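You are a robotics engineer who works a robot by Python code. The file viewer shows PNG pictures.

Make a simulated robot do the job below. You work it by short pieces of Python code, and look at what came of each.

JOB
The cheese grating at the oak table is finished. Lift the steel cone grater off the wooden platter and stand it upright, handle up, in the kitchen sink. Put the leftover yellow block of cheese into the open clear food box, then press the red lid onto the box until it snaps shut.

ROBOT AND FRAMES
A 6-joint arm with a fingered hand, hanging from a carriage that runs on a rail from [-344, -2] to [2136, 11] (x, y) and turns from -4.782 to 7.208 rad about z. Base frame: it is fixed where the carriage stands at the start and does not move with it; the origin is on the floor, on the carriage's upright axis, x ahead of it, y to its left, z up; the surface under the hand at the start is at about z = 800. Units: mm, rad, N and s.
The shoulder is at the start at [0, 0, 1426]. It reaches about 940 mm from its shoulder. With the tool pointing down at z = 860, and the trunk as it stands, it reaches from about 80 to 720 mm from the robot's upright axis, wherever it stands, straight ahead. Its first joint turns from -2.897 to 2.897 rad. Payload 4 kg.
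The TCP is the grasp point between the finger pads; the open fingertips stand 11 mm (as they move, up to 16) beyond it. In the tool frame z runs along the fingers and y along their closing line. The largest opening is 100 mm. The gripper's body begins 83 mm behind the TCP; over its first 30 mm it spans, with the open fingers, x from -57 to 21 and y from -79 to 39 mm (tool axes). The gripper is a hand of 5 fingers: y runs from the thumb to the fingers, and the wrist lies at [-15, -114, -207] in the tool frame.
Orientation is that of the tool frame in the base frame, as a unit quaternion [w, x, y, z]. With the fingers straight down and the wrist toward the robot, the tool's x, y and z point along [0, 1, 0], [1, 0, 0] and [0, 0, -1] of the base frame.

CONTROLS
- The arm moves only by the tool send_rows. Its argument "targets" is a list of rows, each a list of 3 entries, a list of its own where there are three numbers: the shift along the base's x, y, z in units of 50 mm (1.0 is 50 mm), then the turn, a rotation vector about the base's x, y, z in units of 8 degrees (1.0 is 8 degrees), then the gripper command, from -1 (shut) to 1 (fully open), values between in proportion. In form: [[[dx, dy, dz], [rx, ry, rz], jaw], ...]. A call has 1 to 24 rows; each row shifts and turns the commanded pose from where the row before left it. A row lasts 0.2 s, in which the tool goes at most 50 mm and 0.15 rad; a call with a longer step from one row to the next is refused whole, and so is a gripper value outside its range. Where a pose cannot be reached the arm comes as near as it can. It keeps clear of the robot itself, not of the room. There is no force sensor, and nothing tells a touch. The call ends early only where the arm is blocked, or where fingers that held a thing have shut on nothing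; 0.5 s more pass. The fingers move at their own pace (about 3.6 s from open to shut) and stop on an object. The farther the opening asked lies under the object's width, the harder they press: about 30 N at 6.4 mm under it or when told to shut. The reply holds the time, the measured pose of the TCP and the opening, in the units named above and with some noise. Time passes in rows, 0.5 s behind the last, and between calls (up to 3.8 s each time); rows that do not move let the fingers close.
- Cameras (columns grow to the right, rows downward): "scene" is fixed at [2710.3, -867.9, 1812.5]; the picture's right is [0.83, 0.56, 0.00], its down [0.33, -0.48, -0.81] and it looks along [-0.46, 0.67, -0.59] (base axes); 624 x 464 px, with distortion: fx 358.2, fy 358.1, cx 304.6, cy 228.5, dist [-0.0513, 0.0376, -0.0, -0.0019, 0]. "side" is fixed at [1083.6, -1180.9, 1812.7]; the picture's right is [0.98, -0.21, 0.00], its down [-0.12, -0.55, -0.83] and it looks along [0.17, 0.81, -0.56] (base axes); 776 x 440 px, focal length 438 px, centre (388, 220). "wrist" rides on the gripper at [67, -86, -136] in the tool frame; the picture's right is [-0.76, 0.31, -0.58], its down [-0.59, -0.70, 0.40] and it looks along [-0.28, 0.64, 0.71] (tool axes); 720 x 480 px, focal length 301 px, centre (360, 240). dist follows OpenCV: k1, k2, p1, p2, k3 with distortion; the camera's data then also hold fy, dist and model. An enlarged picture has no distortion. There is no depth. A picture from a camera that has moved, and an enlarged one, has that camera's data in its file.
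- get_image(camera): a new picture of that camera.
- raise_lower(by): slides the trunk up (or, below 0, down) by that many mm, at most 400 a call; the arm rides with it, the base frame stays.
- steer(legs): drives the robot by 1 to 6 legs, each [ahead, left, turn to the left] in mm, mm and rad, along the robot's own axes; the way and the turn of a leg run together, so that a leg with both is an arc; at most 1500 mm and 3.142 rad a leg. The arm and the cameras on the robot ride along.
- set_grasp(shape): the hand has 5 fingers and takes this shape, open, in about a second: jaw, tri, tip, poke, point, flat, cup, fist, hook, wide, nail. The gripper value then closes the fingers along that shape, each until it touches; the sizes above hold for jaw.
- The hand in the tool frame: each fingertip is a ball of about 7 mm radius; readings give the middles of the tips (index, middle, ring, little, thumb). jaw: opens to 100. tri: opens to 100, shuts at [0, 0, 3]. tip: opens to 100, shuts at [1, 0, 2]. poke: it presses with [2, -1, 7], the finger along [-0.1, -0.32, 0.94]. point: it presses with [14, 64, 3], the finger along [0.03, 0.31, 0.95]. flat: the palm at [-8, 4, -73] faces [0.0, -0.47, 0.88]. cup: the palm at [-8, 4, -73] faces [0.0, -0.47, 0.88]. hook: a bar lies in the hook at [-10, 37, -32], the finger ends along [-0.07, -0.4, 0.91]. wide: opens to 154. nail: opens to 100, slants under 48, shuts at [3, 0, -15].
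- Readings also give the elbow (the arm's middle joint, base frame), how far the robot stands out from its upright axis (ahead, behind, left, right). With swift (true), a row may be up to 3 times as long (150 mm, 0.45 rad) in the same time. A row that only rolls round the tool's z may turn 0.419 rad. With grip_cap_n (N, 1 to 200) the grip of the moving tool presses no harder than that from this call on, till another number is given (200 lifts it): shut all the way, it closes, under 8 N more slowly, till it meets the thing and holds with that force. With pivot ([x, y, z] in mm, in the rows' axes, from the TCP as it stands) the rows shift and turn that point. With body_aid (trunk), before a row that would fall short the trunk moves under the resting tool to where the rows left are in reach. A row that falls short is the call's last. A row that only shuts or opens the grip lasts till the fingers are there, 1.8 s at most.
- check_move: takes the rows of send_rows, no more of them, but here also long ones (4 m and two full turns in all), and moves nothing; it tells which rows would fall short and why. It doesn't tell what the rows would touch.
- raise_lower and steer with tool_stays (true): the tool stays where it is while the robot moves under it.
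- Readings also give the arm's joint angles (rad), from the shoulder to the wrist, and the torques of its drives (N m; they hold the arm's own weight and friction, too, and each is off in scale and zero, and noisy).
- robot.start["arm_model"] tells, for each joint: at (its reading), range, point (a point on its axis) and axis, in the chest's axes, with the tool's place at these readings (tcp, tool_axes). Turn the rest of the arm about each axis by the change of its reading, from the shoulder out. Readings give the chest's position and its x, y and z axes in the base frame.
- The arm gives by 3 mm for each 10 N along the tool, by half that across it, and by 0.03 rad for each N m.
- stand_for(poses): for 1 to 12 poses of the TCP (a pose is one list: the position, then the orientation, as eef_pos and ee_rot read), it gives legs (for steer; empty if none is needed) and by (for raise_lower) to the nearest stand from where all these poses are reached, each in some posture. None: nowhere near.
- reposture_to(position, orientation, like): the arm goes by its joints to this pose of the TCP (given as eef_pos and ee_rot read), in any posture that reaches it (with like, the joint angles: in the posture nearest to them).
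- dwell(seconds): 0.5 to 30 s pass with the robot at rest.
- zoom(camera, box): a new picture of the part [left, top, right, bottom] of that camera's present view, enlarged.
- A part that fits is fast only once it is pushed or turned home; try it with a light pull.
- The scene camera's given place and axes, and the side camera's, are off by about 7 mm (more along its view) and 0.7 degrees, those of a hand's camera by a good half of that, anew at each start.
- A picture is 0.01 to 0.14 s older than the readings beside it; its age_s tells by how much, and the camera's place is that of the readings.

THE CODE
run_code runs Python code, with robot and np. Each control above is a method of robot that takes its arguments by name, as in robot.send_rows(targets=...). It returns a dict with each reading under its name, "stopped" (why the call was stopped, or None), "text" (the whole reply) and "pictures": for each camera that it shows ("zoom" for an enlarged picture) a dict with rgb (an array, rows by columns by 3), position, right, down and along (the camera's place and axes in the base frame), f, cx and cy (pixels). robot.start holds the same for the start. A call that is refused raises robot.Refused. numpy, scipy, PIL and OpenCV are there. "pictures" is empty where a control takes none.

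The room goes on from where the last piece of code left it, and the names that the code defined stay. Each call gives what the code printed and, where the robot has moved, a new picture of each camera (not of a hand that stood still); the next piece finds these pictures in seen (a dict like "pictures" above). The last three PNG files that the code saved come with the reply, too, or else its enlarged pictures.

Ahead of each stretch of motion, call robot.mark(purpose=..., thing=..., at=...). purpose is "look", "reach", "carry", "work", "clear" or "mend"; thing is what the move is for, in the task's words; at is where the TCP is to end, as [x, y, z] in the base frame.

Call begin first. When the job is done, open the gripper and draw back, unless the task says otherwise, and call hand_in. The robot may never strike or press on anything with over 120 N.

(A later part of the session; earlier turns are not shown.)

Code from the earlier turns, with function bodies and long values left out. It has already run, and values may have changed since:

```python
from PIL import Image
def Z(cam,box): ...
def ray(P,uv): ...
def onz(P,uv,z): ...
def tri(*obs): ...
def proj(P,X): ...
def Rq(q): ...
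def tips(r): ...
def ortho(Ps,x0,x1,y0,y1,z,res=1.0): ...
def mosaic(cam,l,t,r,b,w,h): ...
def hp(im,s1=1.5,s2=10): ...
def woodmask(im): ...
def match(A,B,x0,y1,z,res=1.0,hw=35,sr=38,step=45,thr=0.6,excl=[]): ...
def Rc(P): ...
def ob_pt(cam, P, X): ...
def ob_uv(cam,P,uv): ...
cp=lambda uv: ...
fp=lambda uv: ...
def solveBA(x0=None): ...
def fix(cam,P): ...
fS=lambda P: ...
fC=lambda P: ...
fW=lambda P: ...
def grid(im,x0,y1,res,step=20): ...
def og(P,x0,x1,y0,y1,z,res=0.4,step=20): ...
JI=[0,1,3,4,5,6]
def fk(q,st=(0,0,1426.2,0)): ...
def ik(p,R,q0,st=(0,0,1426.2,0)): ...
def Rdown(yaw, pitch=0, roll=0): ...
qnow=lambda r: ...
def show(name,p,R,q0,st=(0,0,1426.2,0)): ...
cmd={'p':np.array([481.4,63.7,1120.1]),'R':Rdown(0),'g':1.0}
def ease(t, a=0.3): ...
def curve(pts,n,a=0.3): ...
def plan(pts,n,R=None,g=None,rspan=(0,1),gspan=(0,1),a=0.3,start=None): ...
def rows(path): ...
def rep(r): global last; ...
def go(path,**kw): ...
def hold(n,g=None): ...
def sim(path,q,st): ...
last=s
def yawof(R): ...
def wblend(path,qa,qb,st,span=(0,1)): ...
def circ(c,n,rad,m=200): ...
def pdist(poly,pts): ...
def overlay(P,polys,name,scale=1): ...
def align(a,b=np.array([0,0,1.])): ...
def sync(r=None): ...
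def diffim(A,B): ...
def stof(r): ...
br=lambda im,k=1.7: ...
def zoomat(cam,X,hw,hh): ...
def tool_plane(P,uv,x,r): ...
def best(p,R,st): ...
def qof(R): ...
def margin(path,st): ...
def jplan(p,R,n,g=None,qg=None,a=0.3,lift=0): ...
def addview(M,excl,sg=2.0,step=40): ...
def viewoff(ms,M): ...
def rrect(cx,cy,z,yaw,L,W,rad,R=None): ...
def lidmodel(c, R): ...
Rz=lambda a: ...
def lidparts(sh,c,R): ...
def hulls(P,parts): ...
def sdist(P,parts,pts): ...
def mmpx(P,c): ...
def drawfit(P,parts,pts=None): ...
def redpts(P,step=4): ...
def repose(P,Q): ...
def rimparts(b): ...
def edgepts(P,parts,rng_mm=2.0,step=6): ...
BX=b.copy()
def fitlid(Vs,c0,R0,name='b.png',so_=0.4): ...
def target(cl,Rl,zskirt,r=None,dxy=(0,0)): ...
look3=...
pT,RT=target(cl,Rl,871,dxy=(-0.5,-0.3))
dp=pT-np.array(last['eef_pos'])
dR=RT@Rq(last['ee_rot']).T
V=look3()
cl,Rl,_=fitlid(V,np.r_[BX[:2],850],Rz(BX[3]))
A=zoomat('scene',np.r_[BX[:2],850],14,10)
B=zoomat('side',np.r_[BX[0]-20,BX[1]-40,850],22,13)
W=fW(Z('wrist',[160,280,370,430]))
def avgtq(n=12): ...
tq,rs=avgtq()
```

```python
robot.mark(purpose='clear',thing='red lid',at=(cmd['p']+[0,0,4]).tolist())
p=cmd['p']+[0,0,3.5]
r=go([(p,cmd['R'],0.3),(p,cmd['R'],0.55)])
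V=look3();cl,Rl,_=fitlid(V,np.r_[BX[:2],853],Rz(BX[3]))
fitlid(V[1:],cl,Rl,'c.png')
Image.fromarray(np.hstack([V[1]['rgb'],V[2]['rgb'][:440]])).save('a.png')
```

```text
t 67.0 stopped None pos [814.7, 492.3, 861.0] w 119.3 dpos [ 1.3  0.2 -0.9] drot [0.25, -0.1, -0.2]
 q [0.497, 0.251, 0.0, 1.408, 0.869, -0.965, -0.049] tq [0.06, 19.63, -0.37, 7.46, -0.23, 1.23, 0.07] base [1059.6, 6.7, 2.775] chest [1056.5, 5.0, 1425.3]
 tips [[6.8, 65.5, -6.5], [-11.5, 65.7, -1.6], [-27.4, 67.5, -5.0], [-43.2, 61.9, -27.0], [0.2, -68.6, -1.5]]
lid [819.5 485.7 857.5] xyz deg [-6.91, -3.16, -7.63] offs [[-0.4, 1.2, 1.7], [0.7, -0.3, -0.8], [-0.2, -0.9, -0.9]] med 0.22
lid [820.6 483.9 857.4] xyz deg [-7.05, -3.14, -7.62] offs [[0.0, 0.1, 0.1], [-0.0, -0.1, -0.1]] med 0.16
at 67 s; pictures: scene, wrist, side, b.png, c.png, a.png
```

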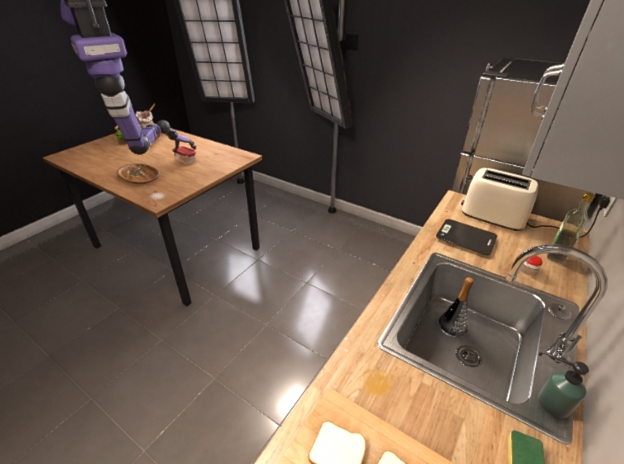

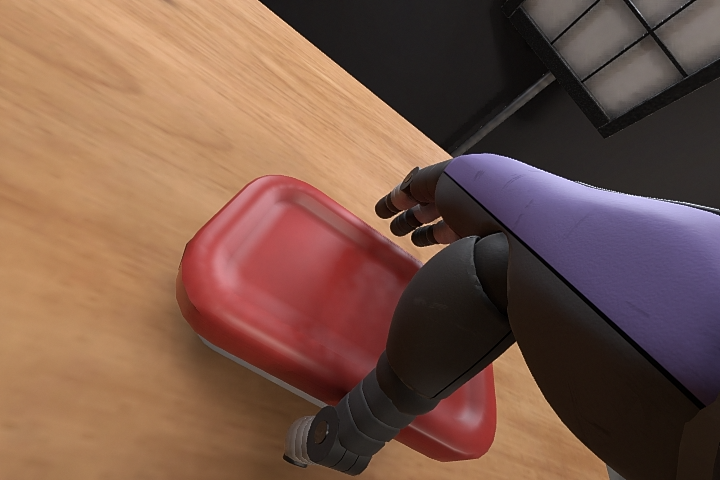

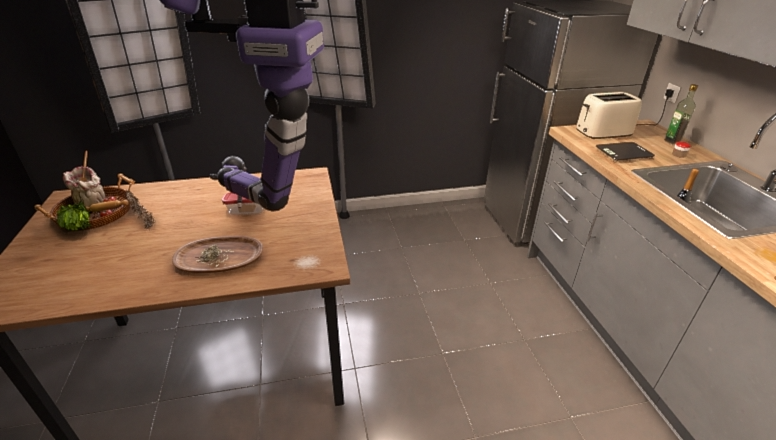

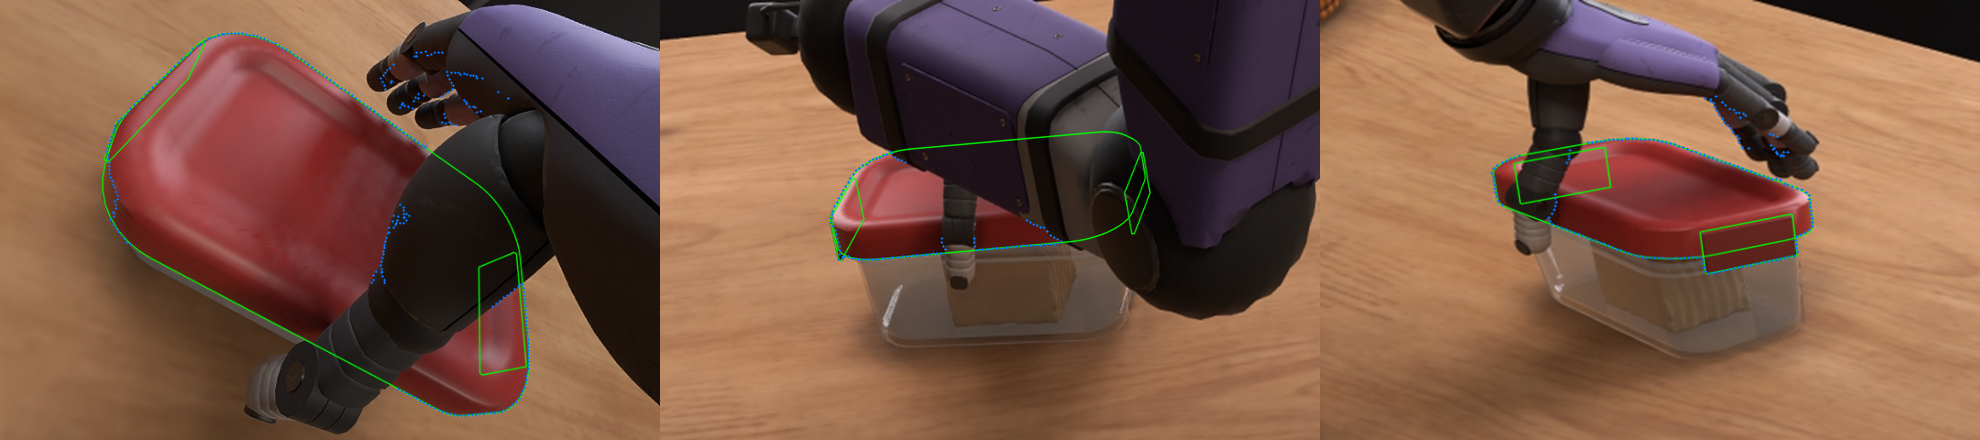

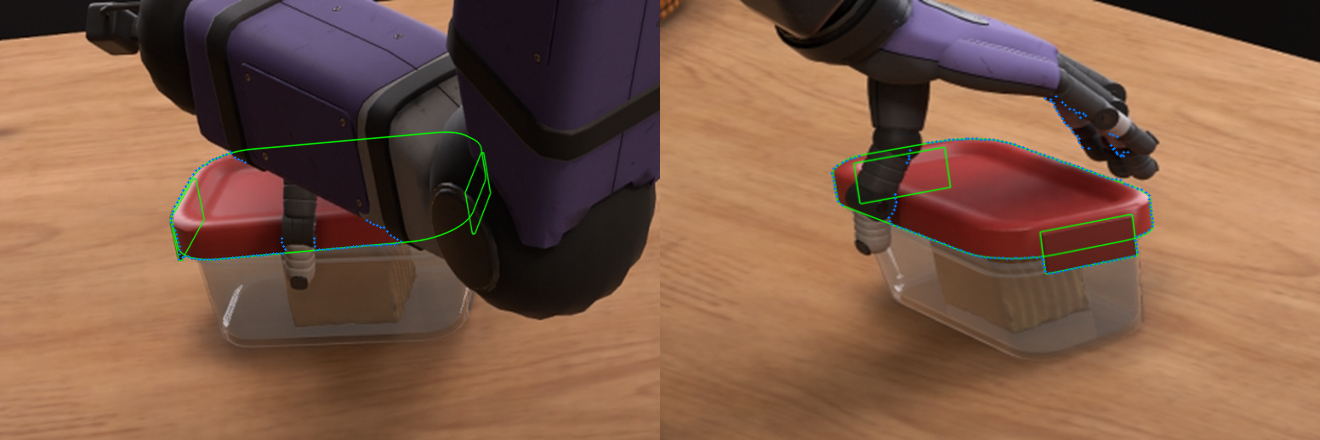

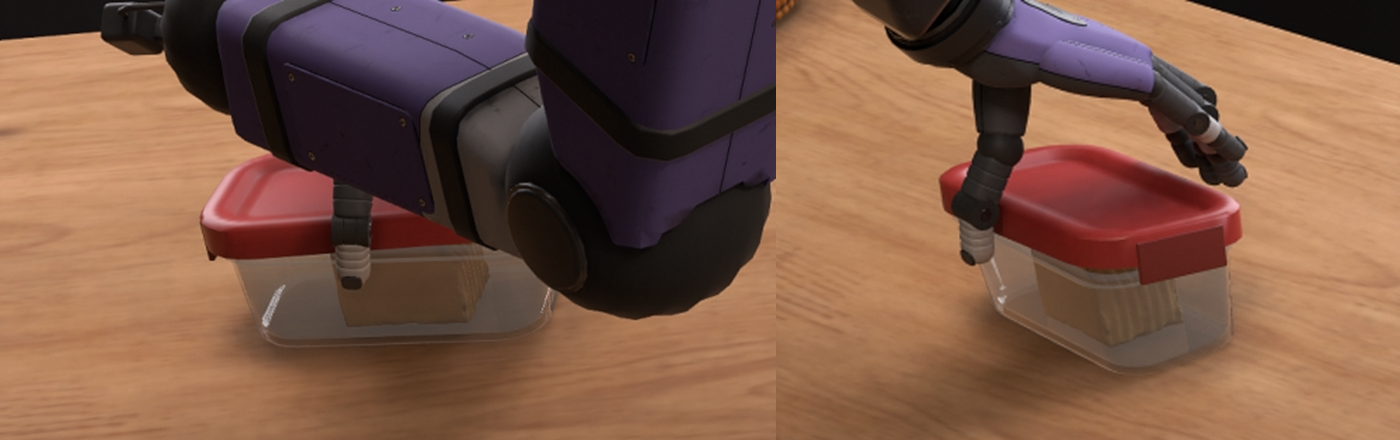

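```python
Rbx=Rz(BX[3]);tl=(tips(last)-cl)@Rl;print(tl,(cl-BX[:3])@Rbx)
gap=(tl[:3,1]-48.5-7).min();print(gap)
dirn=Rbx@np.array([0.65,-0.76,0])
pre=cmd['p']+Rbx@np.array([-2,-(gap-3),-3.]);end=pre+dirn*(3+3.2)/0.76
robot.mark(purpose='mend',thing='red lid',at=end.tolist())
pa=plan([pre],3)[:-1]+[(pre+(end-pre)*k,cmd['R'],cmd['g']) for k in (0,0.3,0.55,0.8,1)]
r=go(pa)
V=look3();cl,Rl,_=fitlid(V,np.r_[BX[:2],853],Rz(BX[3]))
fitlid(V[1:],cl,Rl,'c.png');print((tips(last)-cl)@Rl)
Image.fromarray(np.hstack([V[1]['rgb'],V[2]['rgb'][:440]])).save('a.png')
```

```text
[[-11.9  69.2  20.8]
 [  5.9  70.4  14.3]
 [ 22.   72.   16.5]
 [ 39.8  63.7  35.9]
 [ -5.1 -62.7  -3.7]] [-1.2  1.1 -1.5]
13.683651108471253
t 69.0 stopped None pos [815.9, 475.2, 859.0] w 119.2 dpos [1.4 0.3 0.1] drot [0.25, -0.22, -0.09]
 q [0.468, 0.213, 0.0, 1.457, 0.911, -0.967, -0.065] tq [-0.07, 17.21, -0.41, 6.73, -0.07, 0.75, 0.1] base [1059.6, 6.7, 2.775] chest [1056.5, 5.2, 1425.4]
 tips [[6.8, 65.5, -6.5], [-11.5, 65.7, -1.6], [-27.6, 67.4, -6.3], [-43.2, 61.9, -27.0], [0.2, -68.6, -1.5]]
lid [821.  483.5 851.2] xyz deg [-0.23, -0.1, -8.27] offs [[-0.3, 0.6, 0.8], [0.4, -0.1, -0.3], [-0.1, -0.5, -0.5]] med 0.2
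lid [821.6 482.4 851.2] xyz deg [-0.36, -0.07, -8.23] offs [[0.0, 0.1, 0.1], [-0.0, -0.1, -0.1]] med 0.12
[[-11.7  56.2  16.2]
 [  6.4  56.9  10.6]
 [ 22.6  58.8  14.7]
 [ 39.2  53.1  34.7]
 [ -2.6 -77.6   7.5]]
at 69 s; pictures: scene, wrist, side, b.png, c.png, a.png
```

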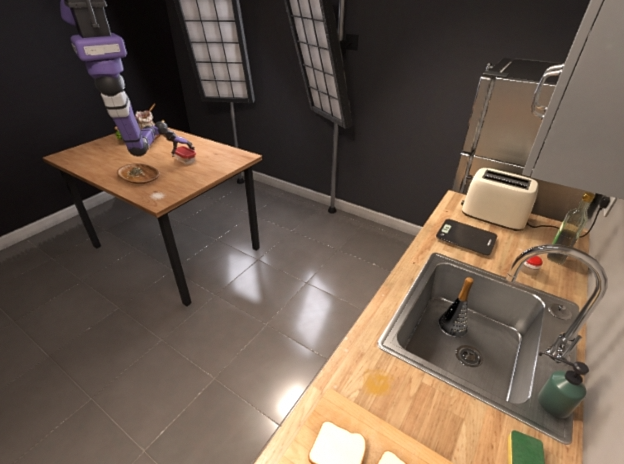

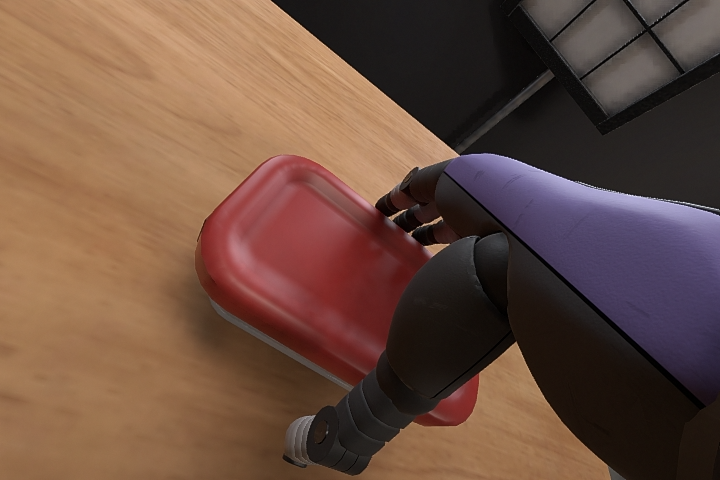

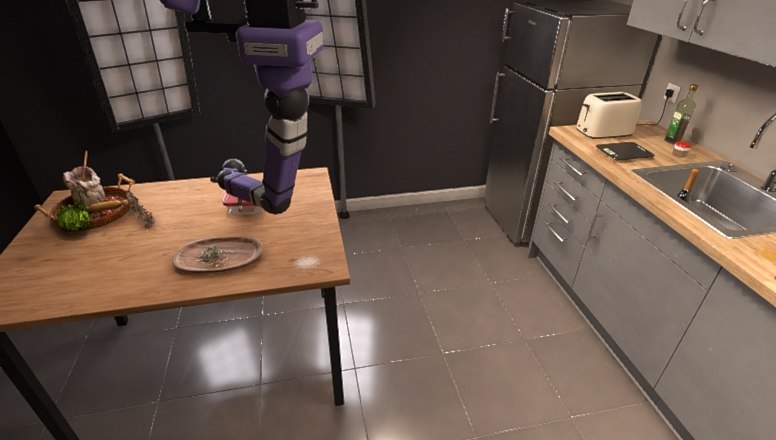

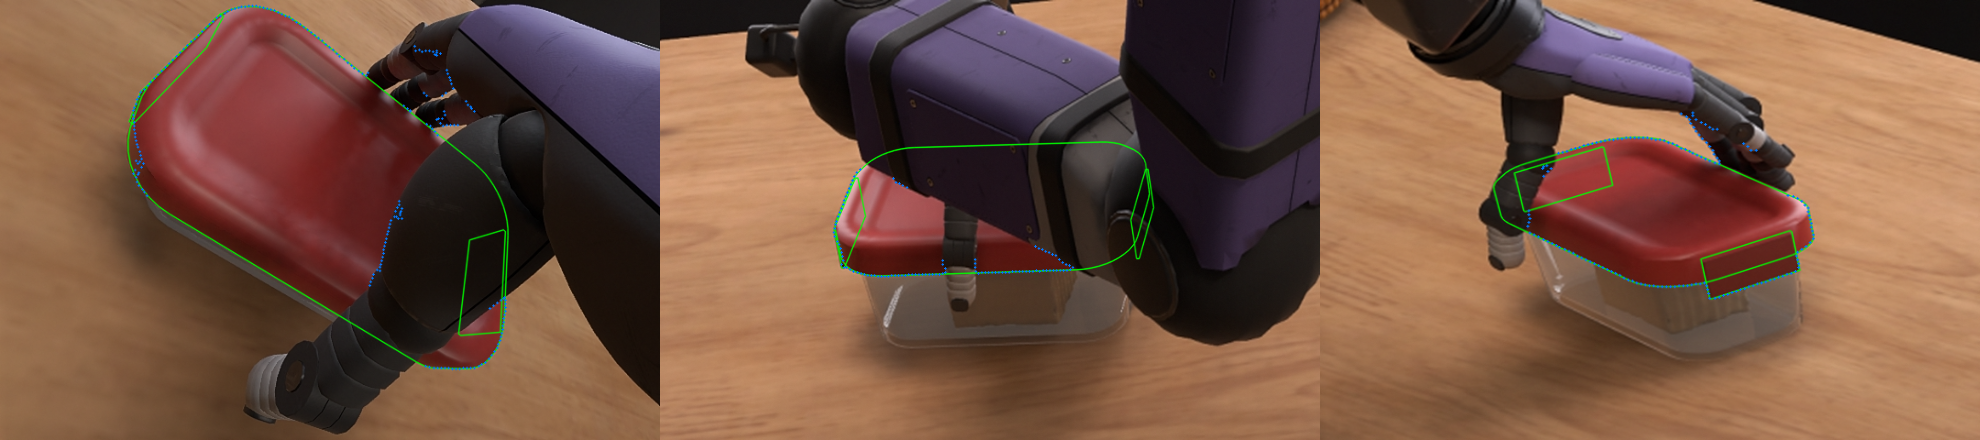

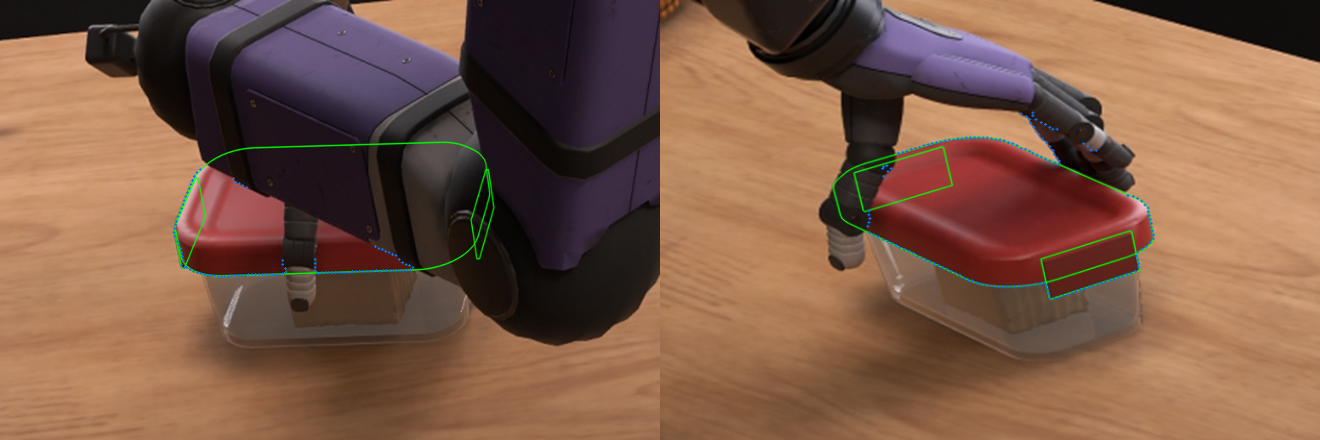

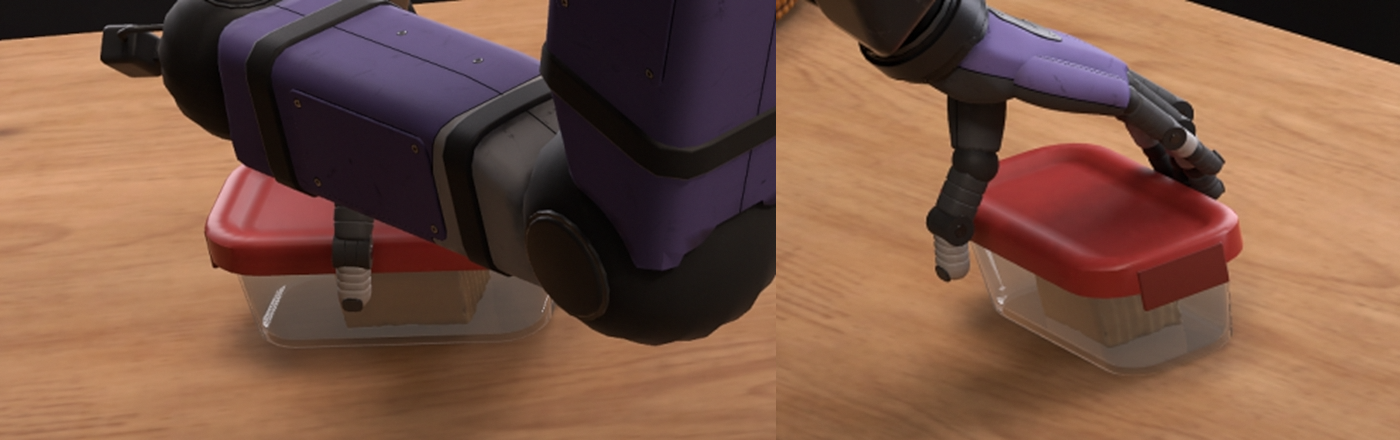

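```python
Rp=Rdown(90+BX[3]);pc_=np.r_[cl[:2],0]+Rp@np.array([4,-2,0]);pc_[2]=884;print(pc_)
robot.mark(purpose='reach',thing='red lid',at=pc_.tolist())
p0=cmd['p']
pa=plan([p0+[0.6,5,4],[pc_[0],pc_[1],890]],4,R=Rp)
pa+=[(np.array([pc_[0],pc_[1],890-6*(k/13)**2]),Rp,max(-1,0.55-1.55*k/11)) for k in range(1,14)]
r=go(pa,grip_cap_n=200);rP0=r
V=look3();cl,Rl,_=fitlid(V,cl,Rl);VP0=V;cP0=fitlid(V[1:],cl,Rl,'c.png')
print((tips(last)-cl)@Rl)
Image.fromarray(np.hstack([V[1]['rgb'],V[2]['rgb'][:440]])).save('a.png')
```

```text
[816.8 482.1 884. ]
t 77.9 stopped None pos [818.1, 480.9, 881.6] w 0.0 dpos [ 1.3 -1.2 -2.4] drot [0.12, 0.11, -0.04]
 q [0.459, 0.278, 0.0, 1.461, 1.072, -1.019, -0.237] tq [0.37, 19.63, -0.46, 7.21, -0.46, 1.1, 0.11] base [1059.6, 6.7, 2.775] chest [1056.5, 5.0, 1425.3]
 tips [[7.1, 4.5, -0.3], [-10.9, 4.0, 2.8], [-27.0, 4.0, -0.4], [-41.5, 6.1, -12.5], [-1.5, -2.8, 0.9]]
lid [820.6 481.9 851.6] xyz deg [-0.41, -0.06, -8.01] offs [[-1.0, 0.3, 1.3], [0.7, -0.1, -0.5], [0.3, -0.1, -0.8]] med 0.12
lid [821.5 481.4 851.2] xyz deg [-0.47, -0.06, -7.99] offs [[0.0, 0.0, 0.1], [-0.0, -0.0, -0.1]] med 0.1
[[-9.4  2.9 30.4]
 [ 8.6  2.6 27.2]
 [24.7  2.7 30.4]
 [39.2  4.8 42.4]
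 [-0.8 -4.3 29.1]]
at 78 s; pictures: scene, wrist, side, b.png, c.png, a.png
```

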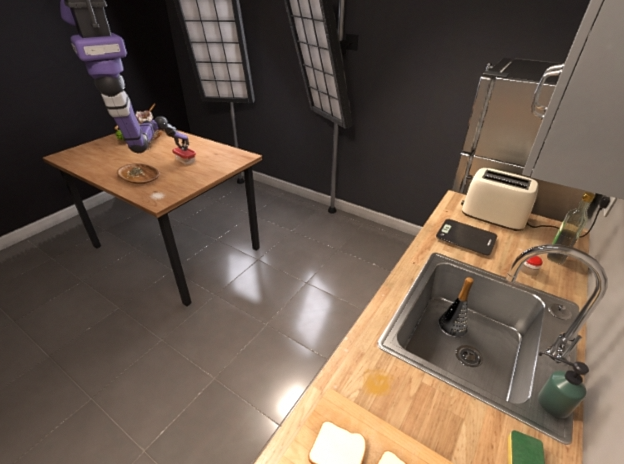

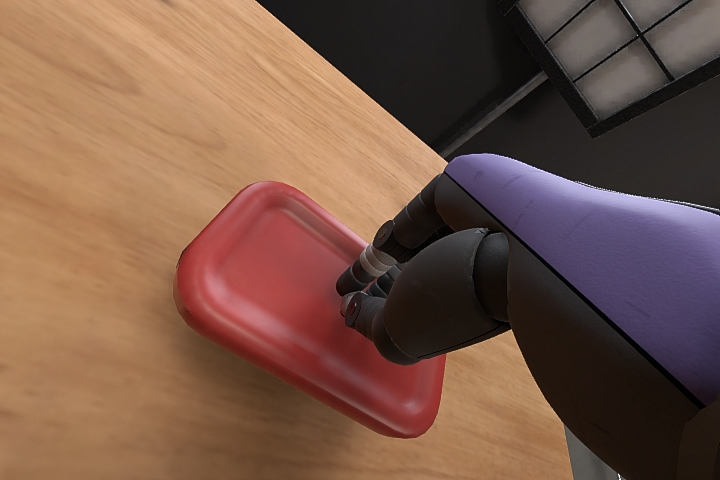

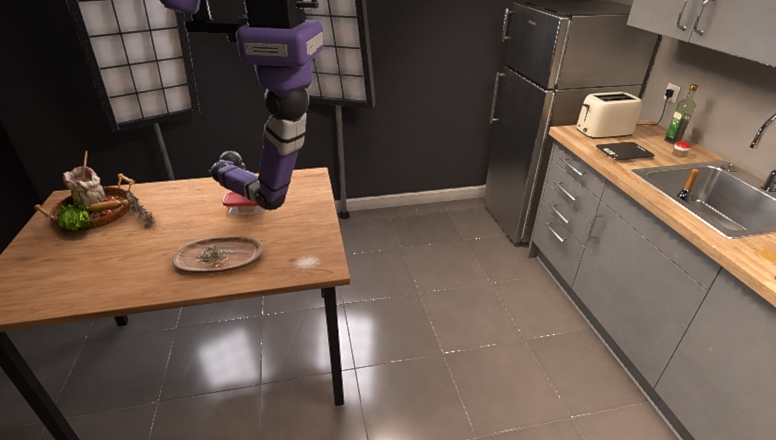

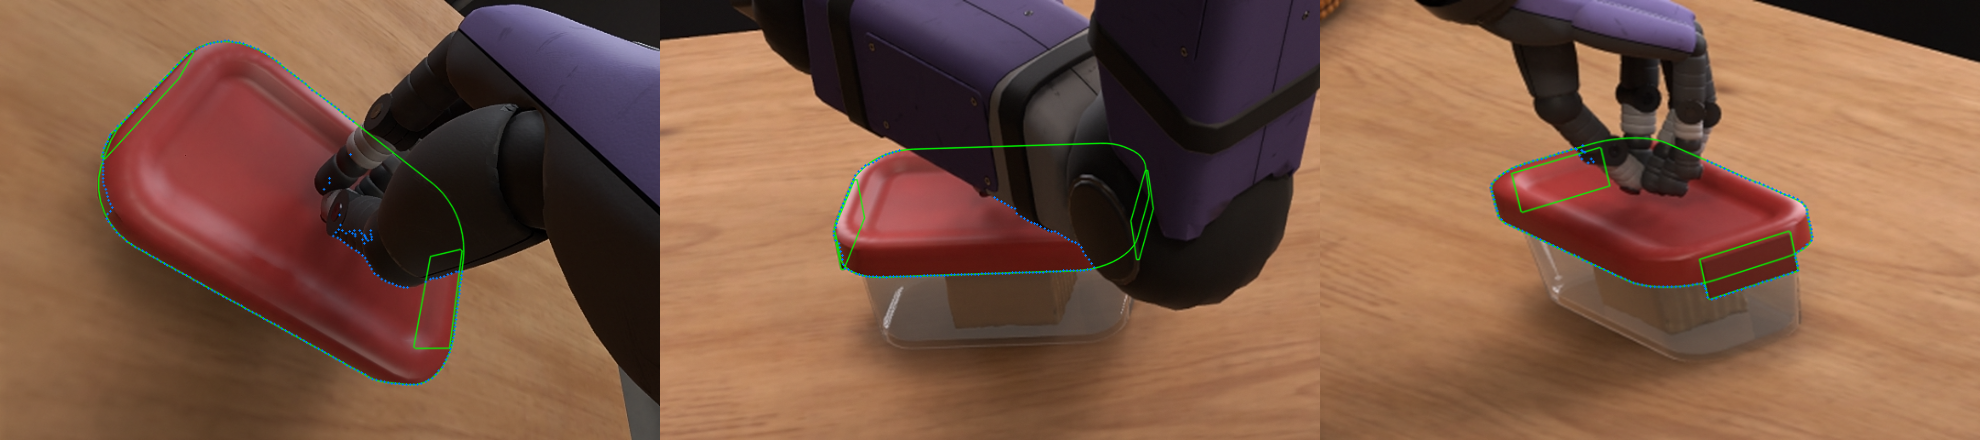

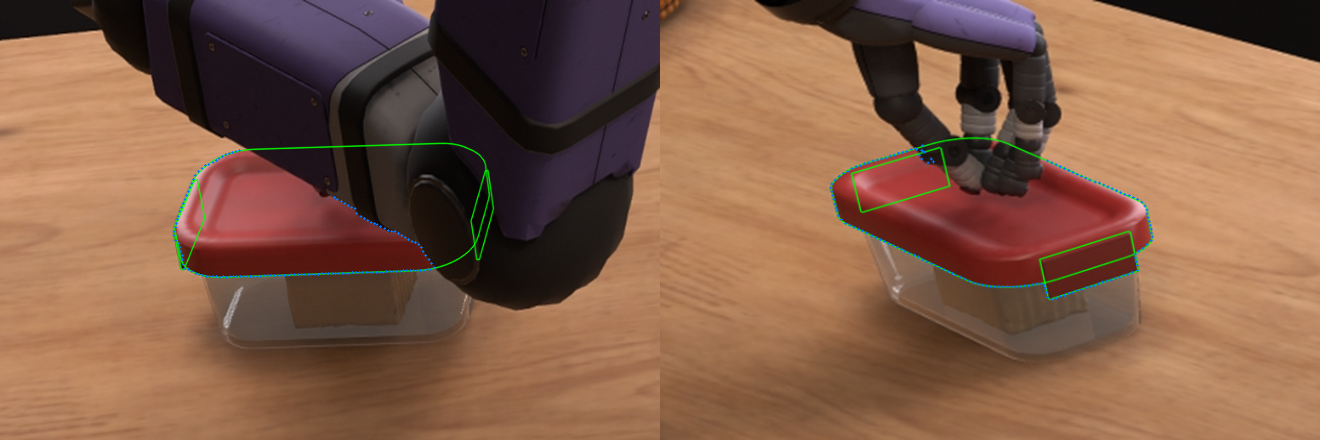

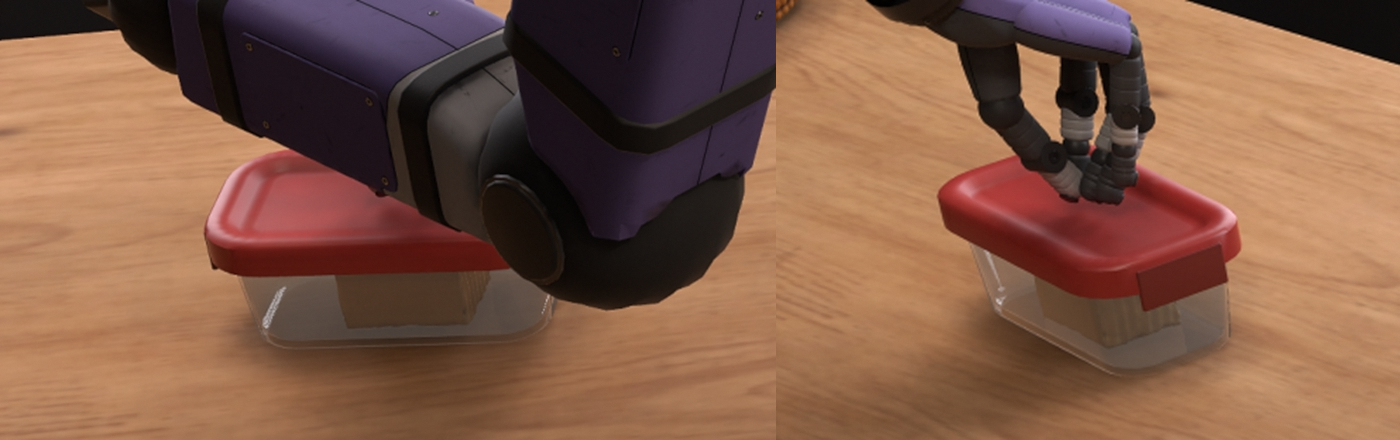

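```python
sync();cmd['R']=Rq(last['ee_rot'])
tg=cmd['p']+[-2,0.5,-17]
robot.mark(purpose='work',thing='red lid',at=tg.tolist())
r=go(plan([cmd['p']+[-2,0.5,-3],tg],7));rP1=r
def force(r,r0):
    q=qnow(r);st=stof(r);J=np.array([(fk(q+1e-4*np.eye(6)[i],st)[0]-fk(q,st)[0])/1e-4/1000 for i in range(6)])
    w=1/np.array([0.4,0.6,0.4,0.15,0.1,0.04]);d=(np.array(r['joint torques'])-np.array(r0['joint torques']))[JI]
    return -np.linalg.lstsq(J*w[:,None],d*w,rcond=None)[0]
print('F on hand',force(r,rP0))
V=look3();cl,Rl,_=fitlid(V,cl,Rl);fitlid(V[1:],cl,Rl,'c.png')
print((tips(last)-cl)@Rl)
Image.fromarray(np.hstack([diffim(VP0[1],V[1]),diffim(VP0[2],V[2])[:440]])).save('a.png')
```

```text
t 79.7 stopped None pos [817.8, 485.5, 874.0] w 0.0 dpos [1.7 4.1 9.4] drot [0.35, 0.09, -0.34]
 q [0.463, 0.271, 0.0, 1.431, 1.023, -0.993, -0.18] tq [-3.04, 12.77, -0.45, 2.81, -1.08, -1.44, 0.15] base [1059.7, 6.7, 2.775] chest [1056.2, 4.6, 1424.7]
 tips [[7.1, 4.5, -0.3], [-8.5, 2.9, 1.1], [-27.0, 4.0, -0.4], [-41.5, 6.1, -12.5], [-0.7, 0.1, -0.1]]
F on hand [ 5.8  3.2 13.5]
lid [820.2 483.5 849.7] xyz deg [-0.44, -0.05, -8.04] offs [[-0.3, 0.9, 0.9], [0.6, -0.1, -0.5], [-0.3, -0.7, -0.4]] med 0.11
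lid [821.1 482.  849.9] xyz deg [-0.51, -0.06, -8.03] offs [[0.0, 0.0, 0.1], [-0.0, -0.0, -0.1]] med 0.08
[[-9.8  5.9 24.8]
 [ 5.8  4.4 23.3]
 [24.3  5.5 24.7]
 [38.9  7.5 36.7]
 [-2.   1.6 24.5]]
at 80 s; pictures: scene, wrist, side, b.png, c.png, a.png
```

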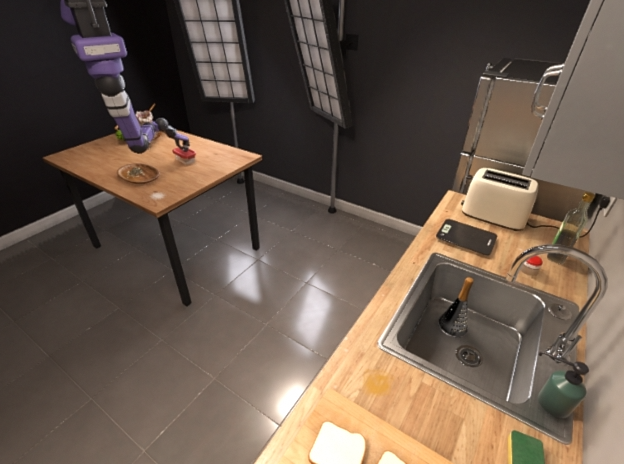

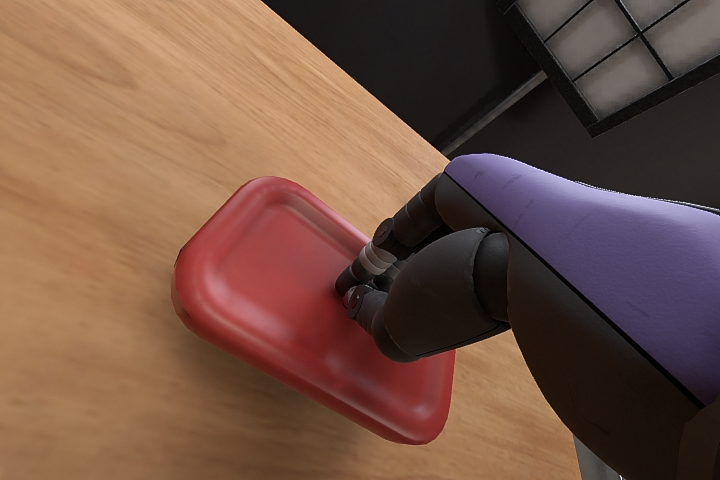

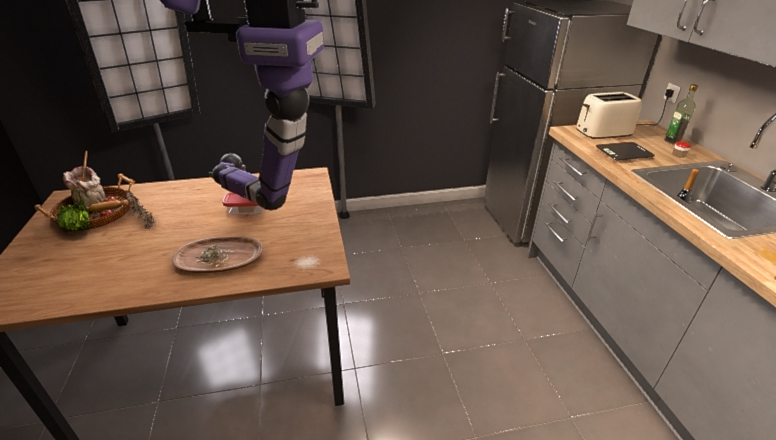

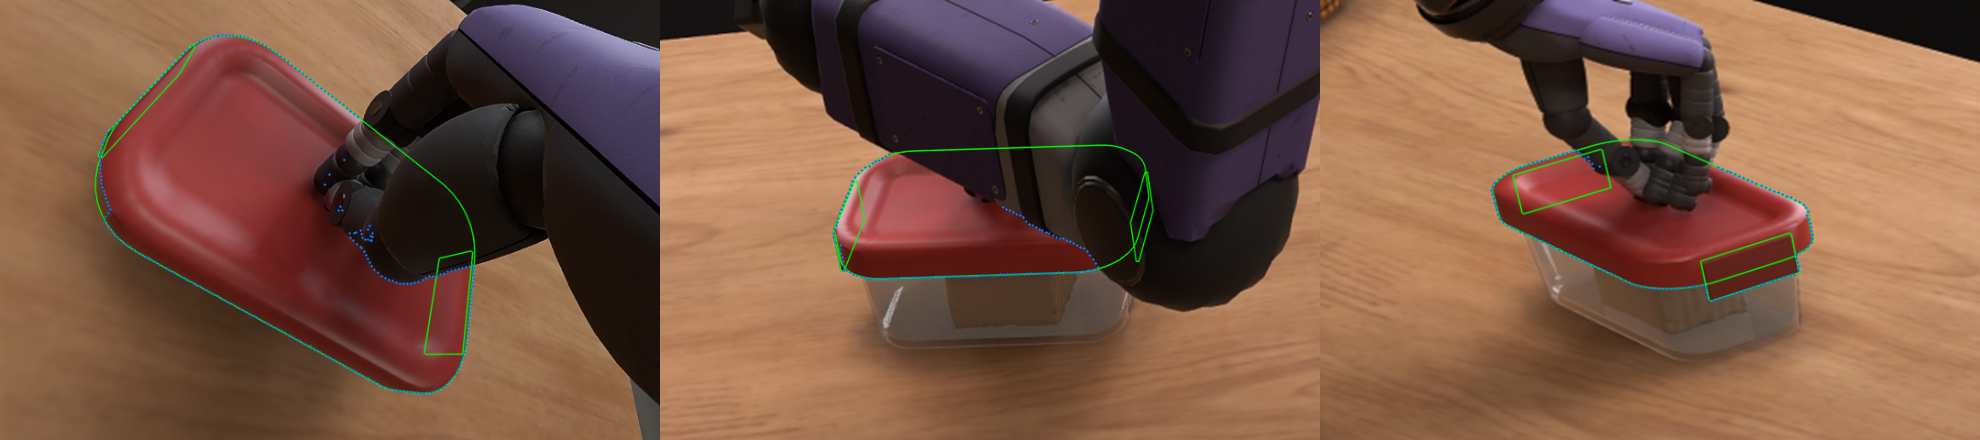

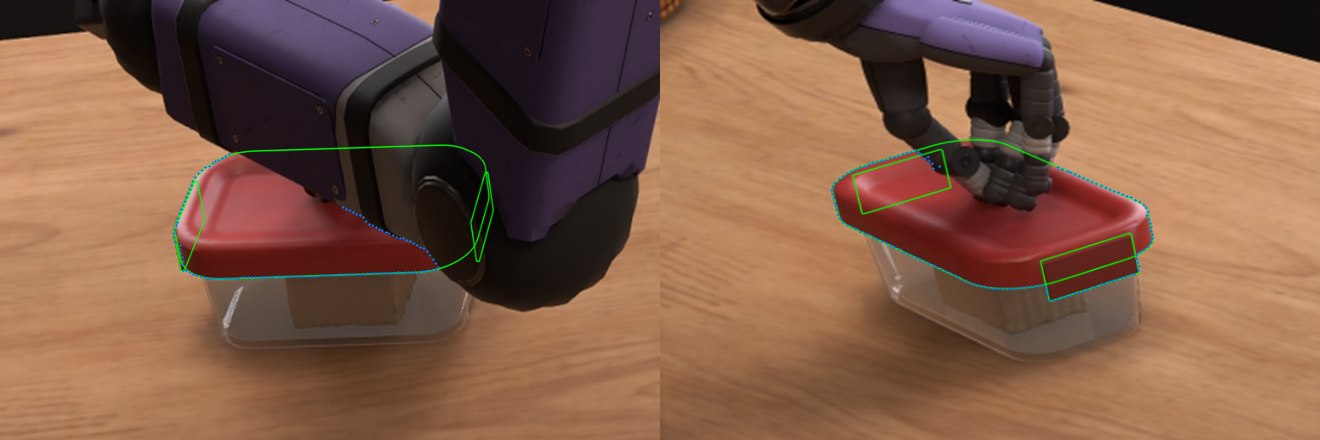

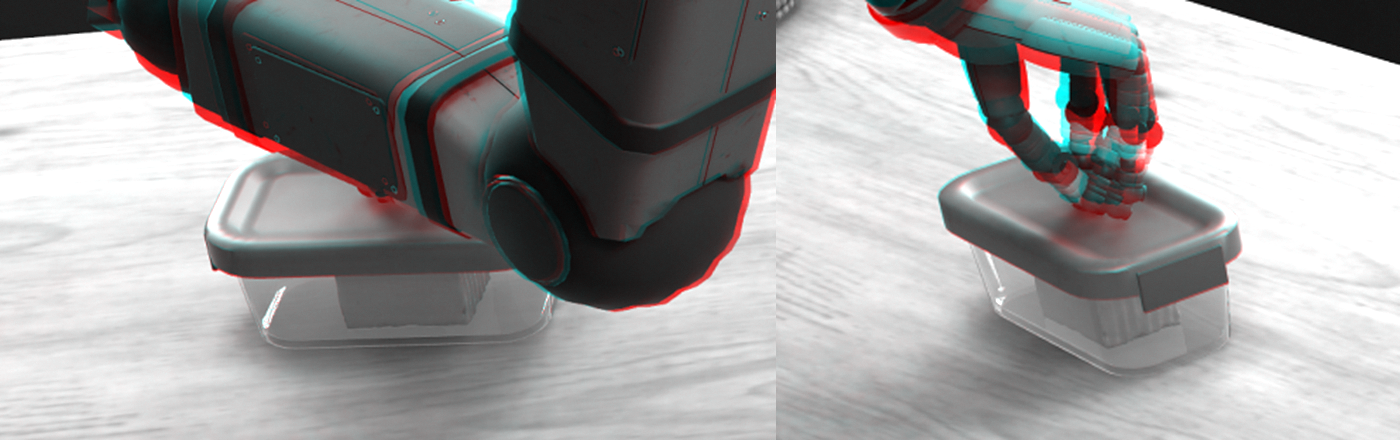

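```python
tg=cmd['p']+[0,-2,-11]
robot.mark(purpose='work',thing='red lid',at=tg.tolist())
r=go(plan([tg],5));rP2=r
print('F on hand',force(r,rP0))
V=look3();cl,Rl,_=fitlid(V,cl,Rl);fitlid(V[1:],cl,Rl,'c.png')
print((tips(last)-cl)@Rl)
Image.fromarray(np.hstack([diffim(VP0[1],V[1]),diffim(VP0[2],V[2])[:440]])).save('a.png')
```

```text
t 80.9 stopped None pos [816.7, 484.1, 872.9] w 0.0 dpos [ 0.6  4.7 19.3] drot [0.82, 0.18, -0.23]
 q [0.459, 0.269, 0.0, 1.431, 1.016, -0.986, -0.168] tq [-5.33, 3.15, -0.68, -3.89, -2.15, -4.14, 0.26] base [1059.7, 6.7, 2.775] chest [1056.6, 4.9, 1425.0]
 tips [[5.7, 3.0, 1.8], [-8.5, 2.9, 1.1], [-27.0, 4.0, -0.4], [-41.5, 6.1, -12.5], [-1.5, 1.2, -0.6]]
F on hand [13.1  0.5 37. ]
lid [819.9 483.5 849.5] xyz deg [-0.5, -0.13, -8.06] offs [[-0.2, 0.6, 0.6], [0.5, -0.1, -0.3], [-0.2, -0.6, -0.3]] med 0.12
lid [820.6 482.2 849.7] xyz deg [-0.54, -0.14, -8.1] offs [[-0.0, 0.1, 0.1], [0.0, -0.1, -0.1]] med 0.1
[[-8.9  3.  21.8]
 [ 5.3  2.9 22.3]
 [23.8  4.1 23.7]
 [38.4  5.9 35.7]
 [-1.7  1.1 24.1]]
at 81 s; pictures: scene, wrist, side, b.png, c.png, a.png
```

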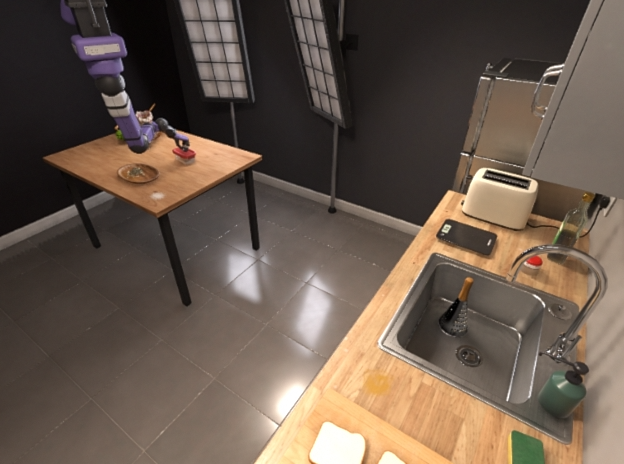

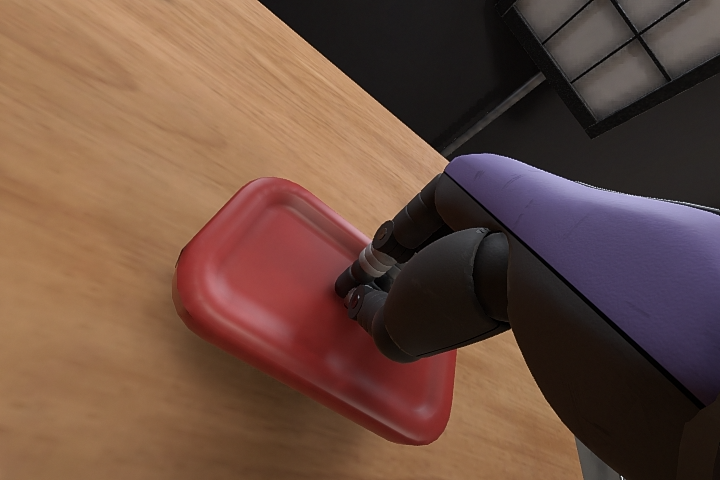

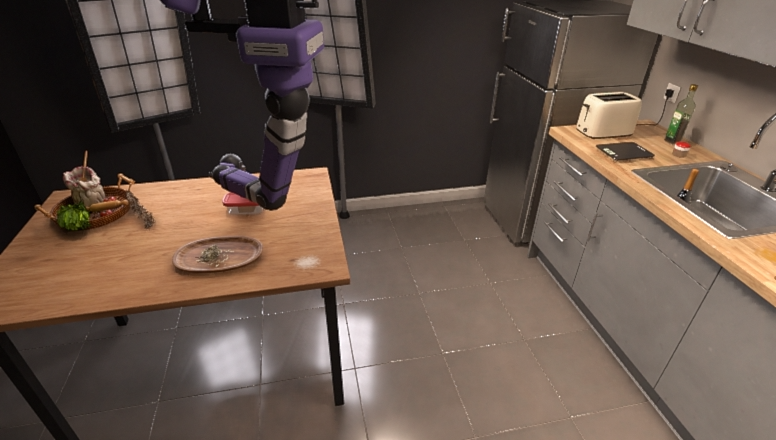

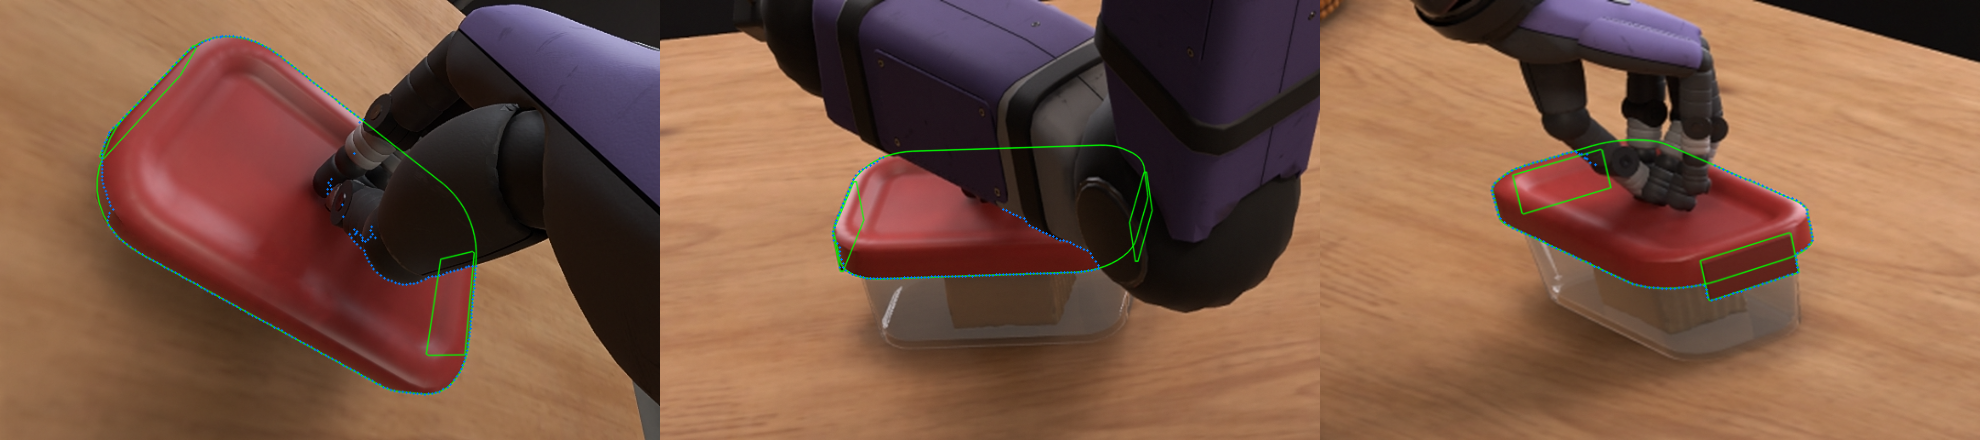

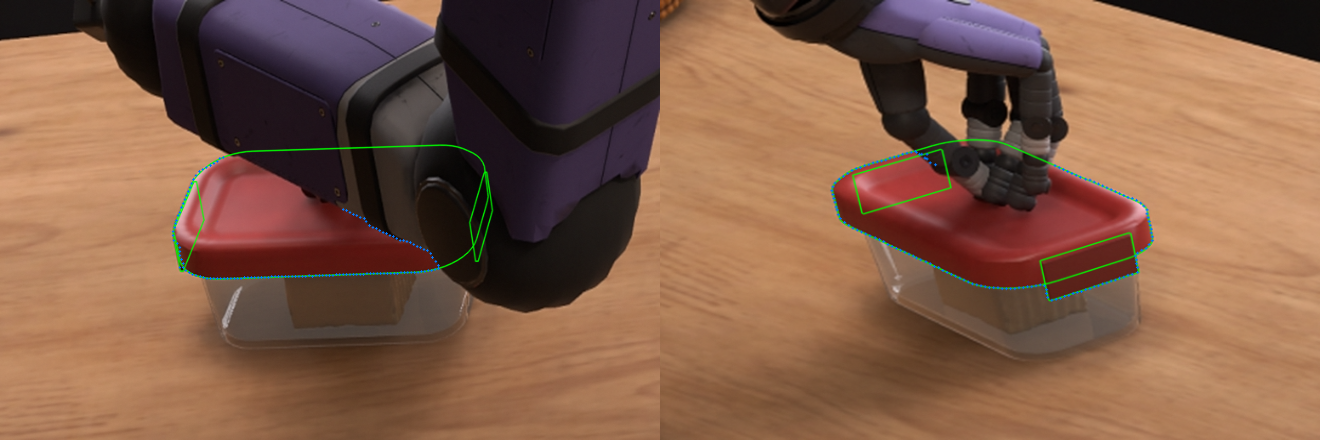

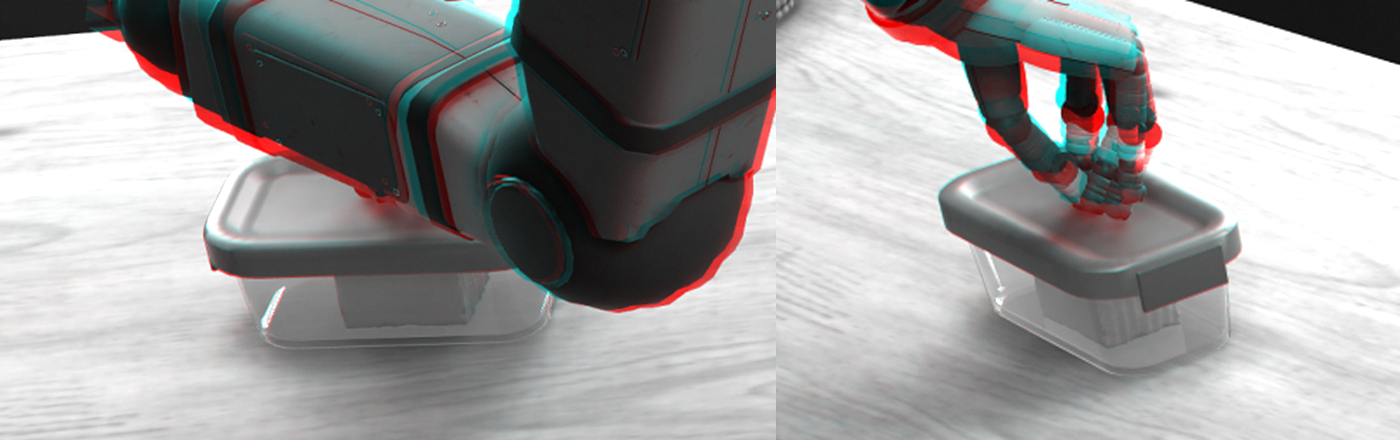

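```python
Rp=Rdown(90-8.0);pq=np.r_[820.2,483.3,0]+Rp@np.array([4,5.0,0]);pq[2]=892
robot.mark(purpose='reach',thing='red lid',at=[float(pq[0]),float(pq[1]),858])
pa=plan([cmd['p']+[0,2,32],pq],6,R=Rp)
pa=[(p,R,0.52 if p[2]>885 else -1) for p,R,g in pa]+[(pq,Rp,0.52)]
r=go(pa)
V=look3();cl,Rl,_=fitlid(V,cl,Rl);fitlid(V[1:],cl,Rl,'c.png');VP3=V
Image.fromarray(np.hstack([V[1]['rgb'],V[2]['rgb'][:440]])).save('a.png')
```

```text
t 82.8 stopped None pos [816.7, 488.3, 893.5] w 115.8 dpos [-0.2 -0.5  1.5] drot [0.12, 0.11, 0.32]
 q [0.466, 0.302, 0.0, 1.463, 1.105, -1.033, -0.284] tq [0.0, 21.15, -0.61, 7.0, -0.47, 1.16, 0.04] base [1059.6, 6.7, 2.775] chest [1055.9, 4.6, 1425.4]
 tips [[5.9, 63.7, -4.5], [-11.5, 64.1, -0.7], [-25.9, 65.3, -5.1], [-43.2, 61.3, -25.8], [0.4, -66.6, -1.0]]
lid [818.9 483.9 849.7] xyz deg [-0.48, -0.04, -8.29] offs [[-0.6, 0.9, 1.1], [0.8, -0.2, -0.6], [-0.2, -0.8, -0.6]] med 0.16
lid [820.1 482.1 850. ] xyz deg [-0.51, -0.02, -8.16] offs [[0.0, 0.0, 0.1], [-0.0, -0.0, -0.1]] med 0.12
at 83 s; pictures: scene, wrist, side, b.png, c.png, a.png
```

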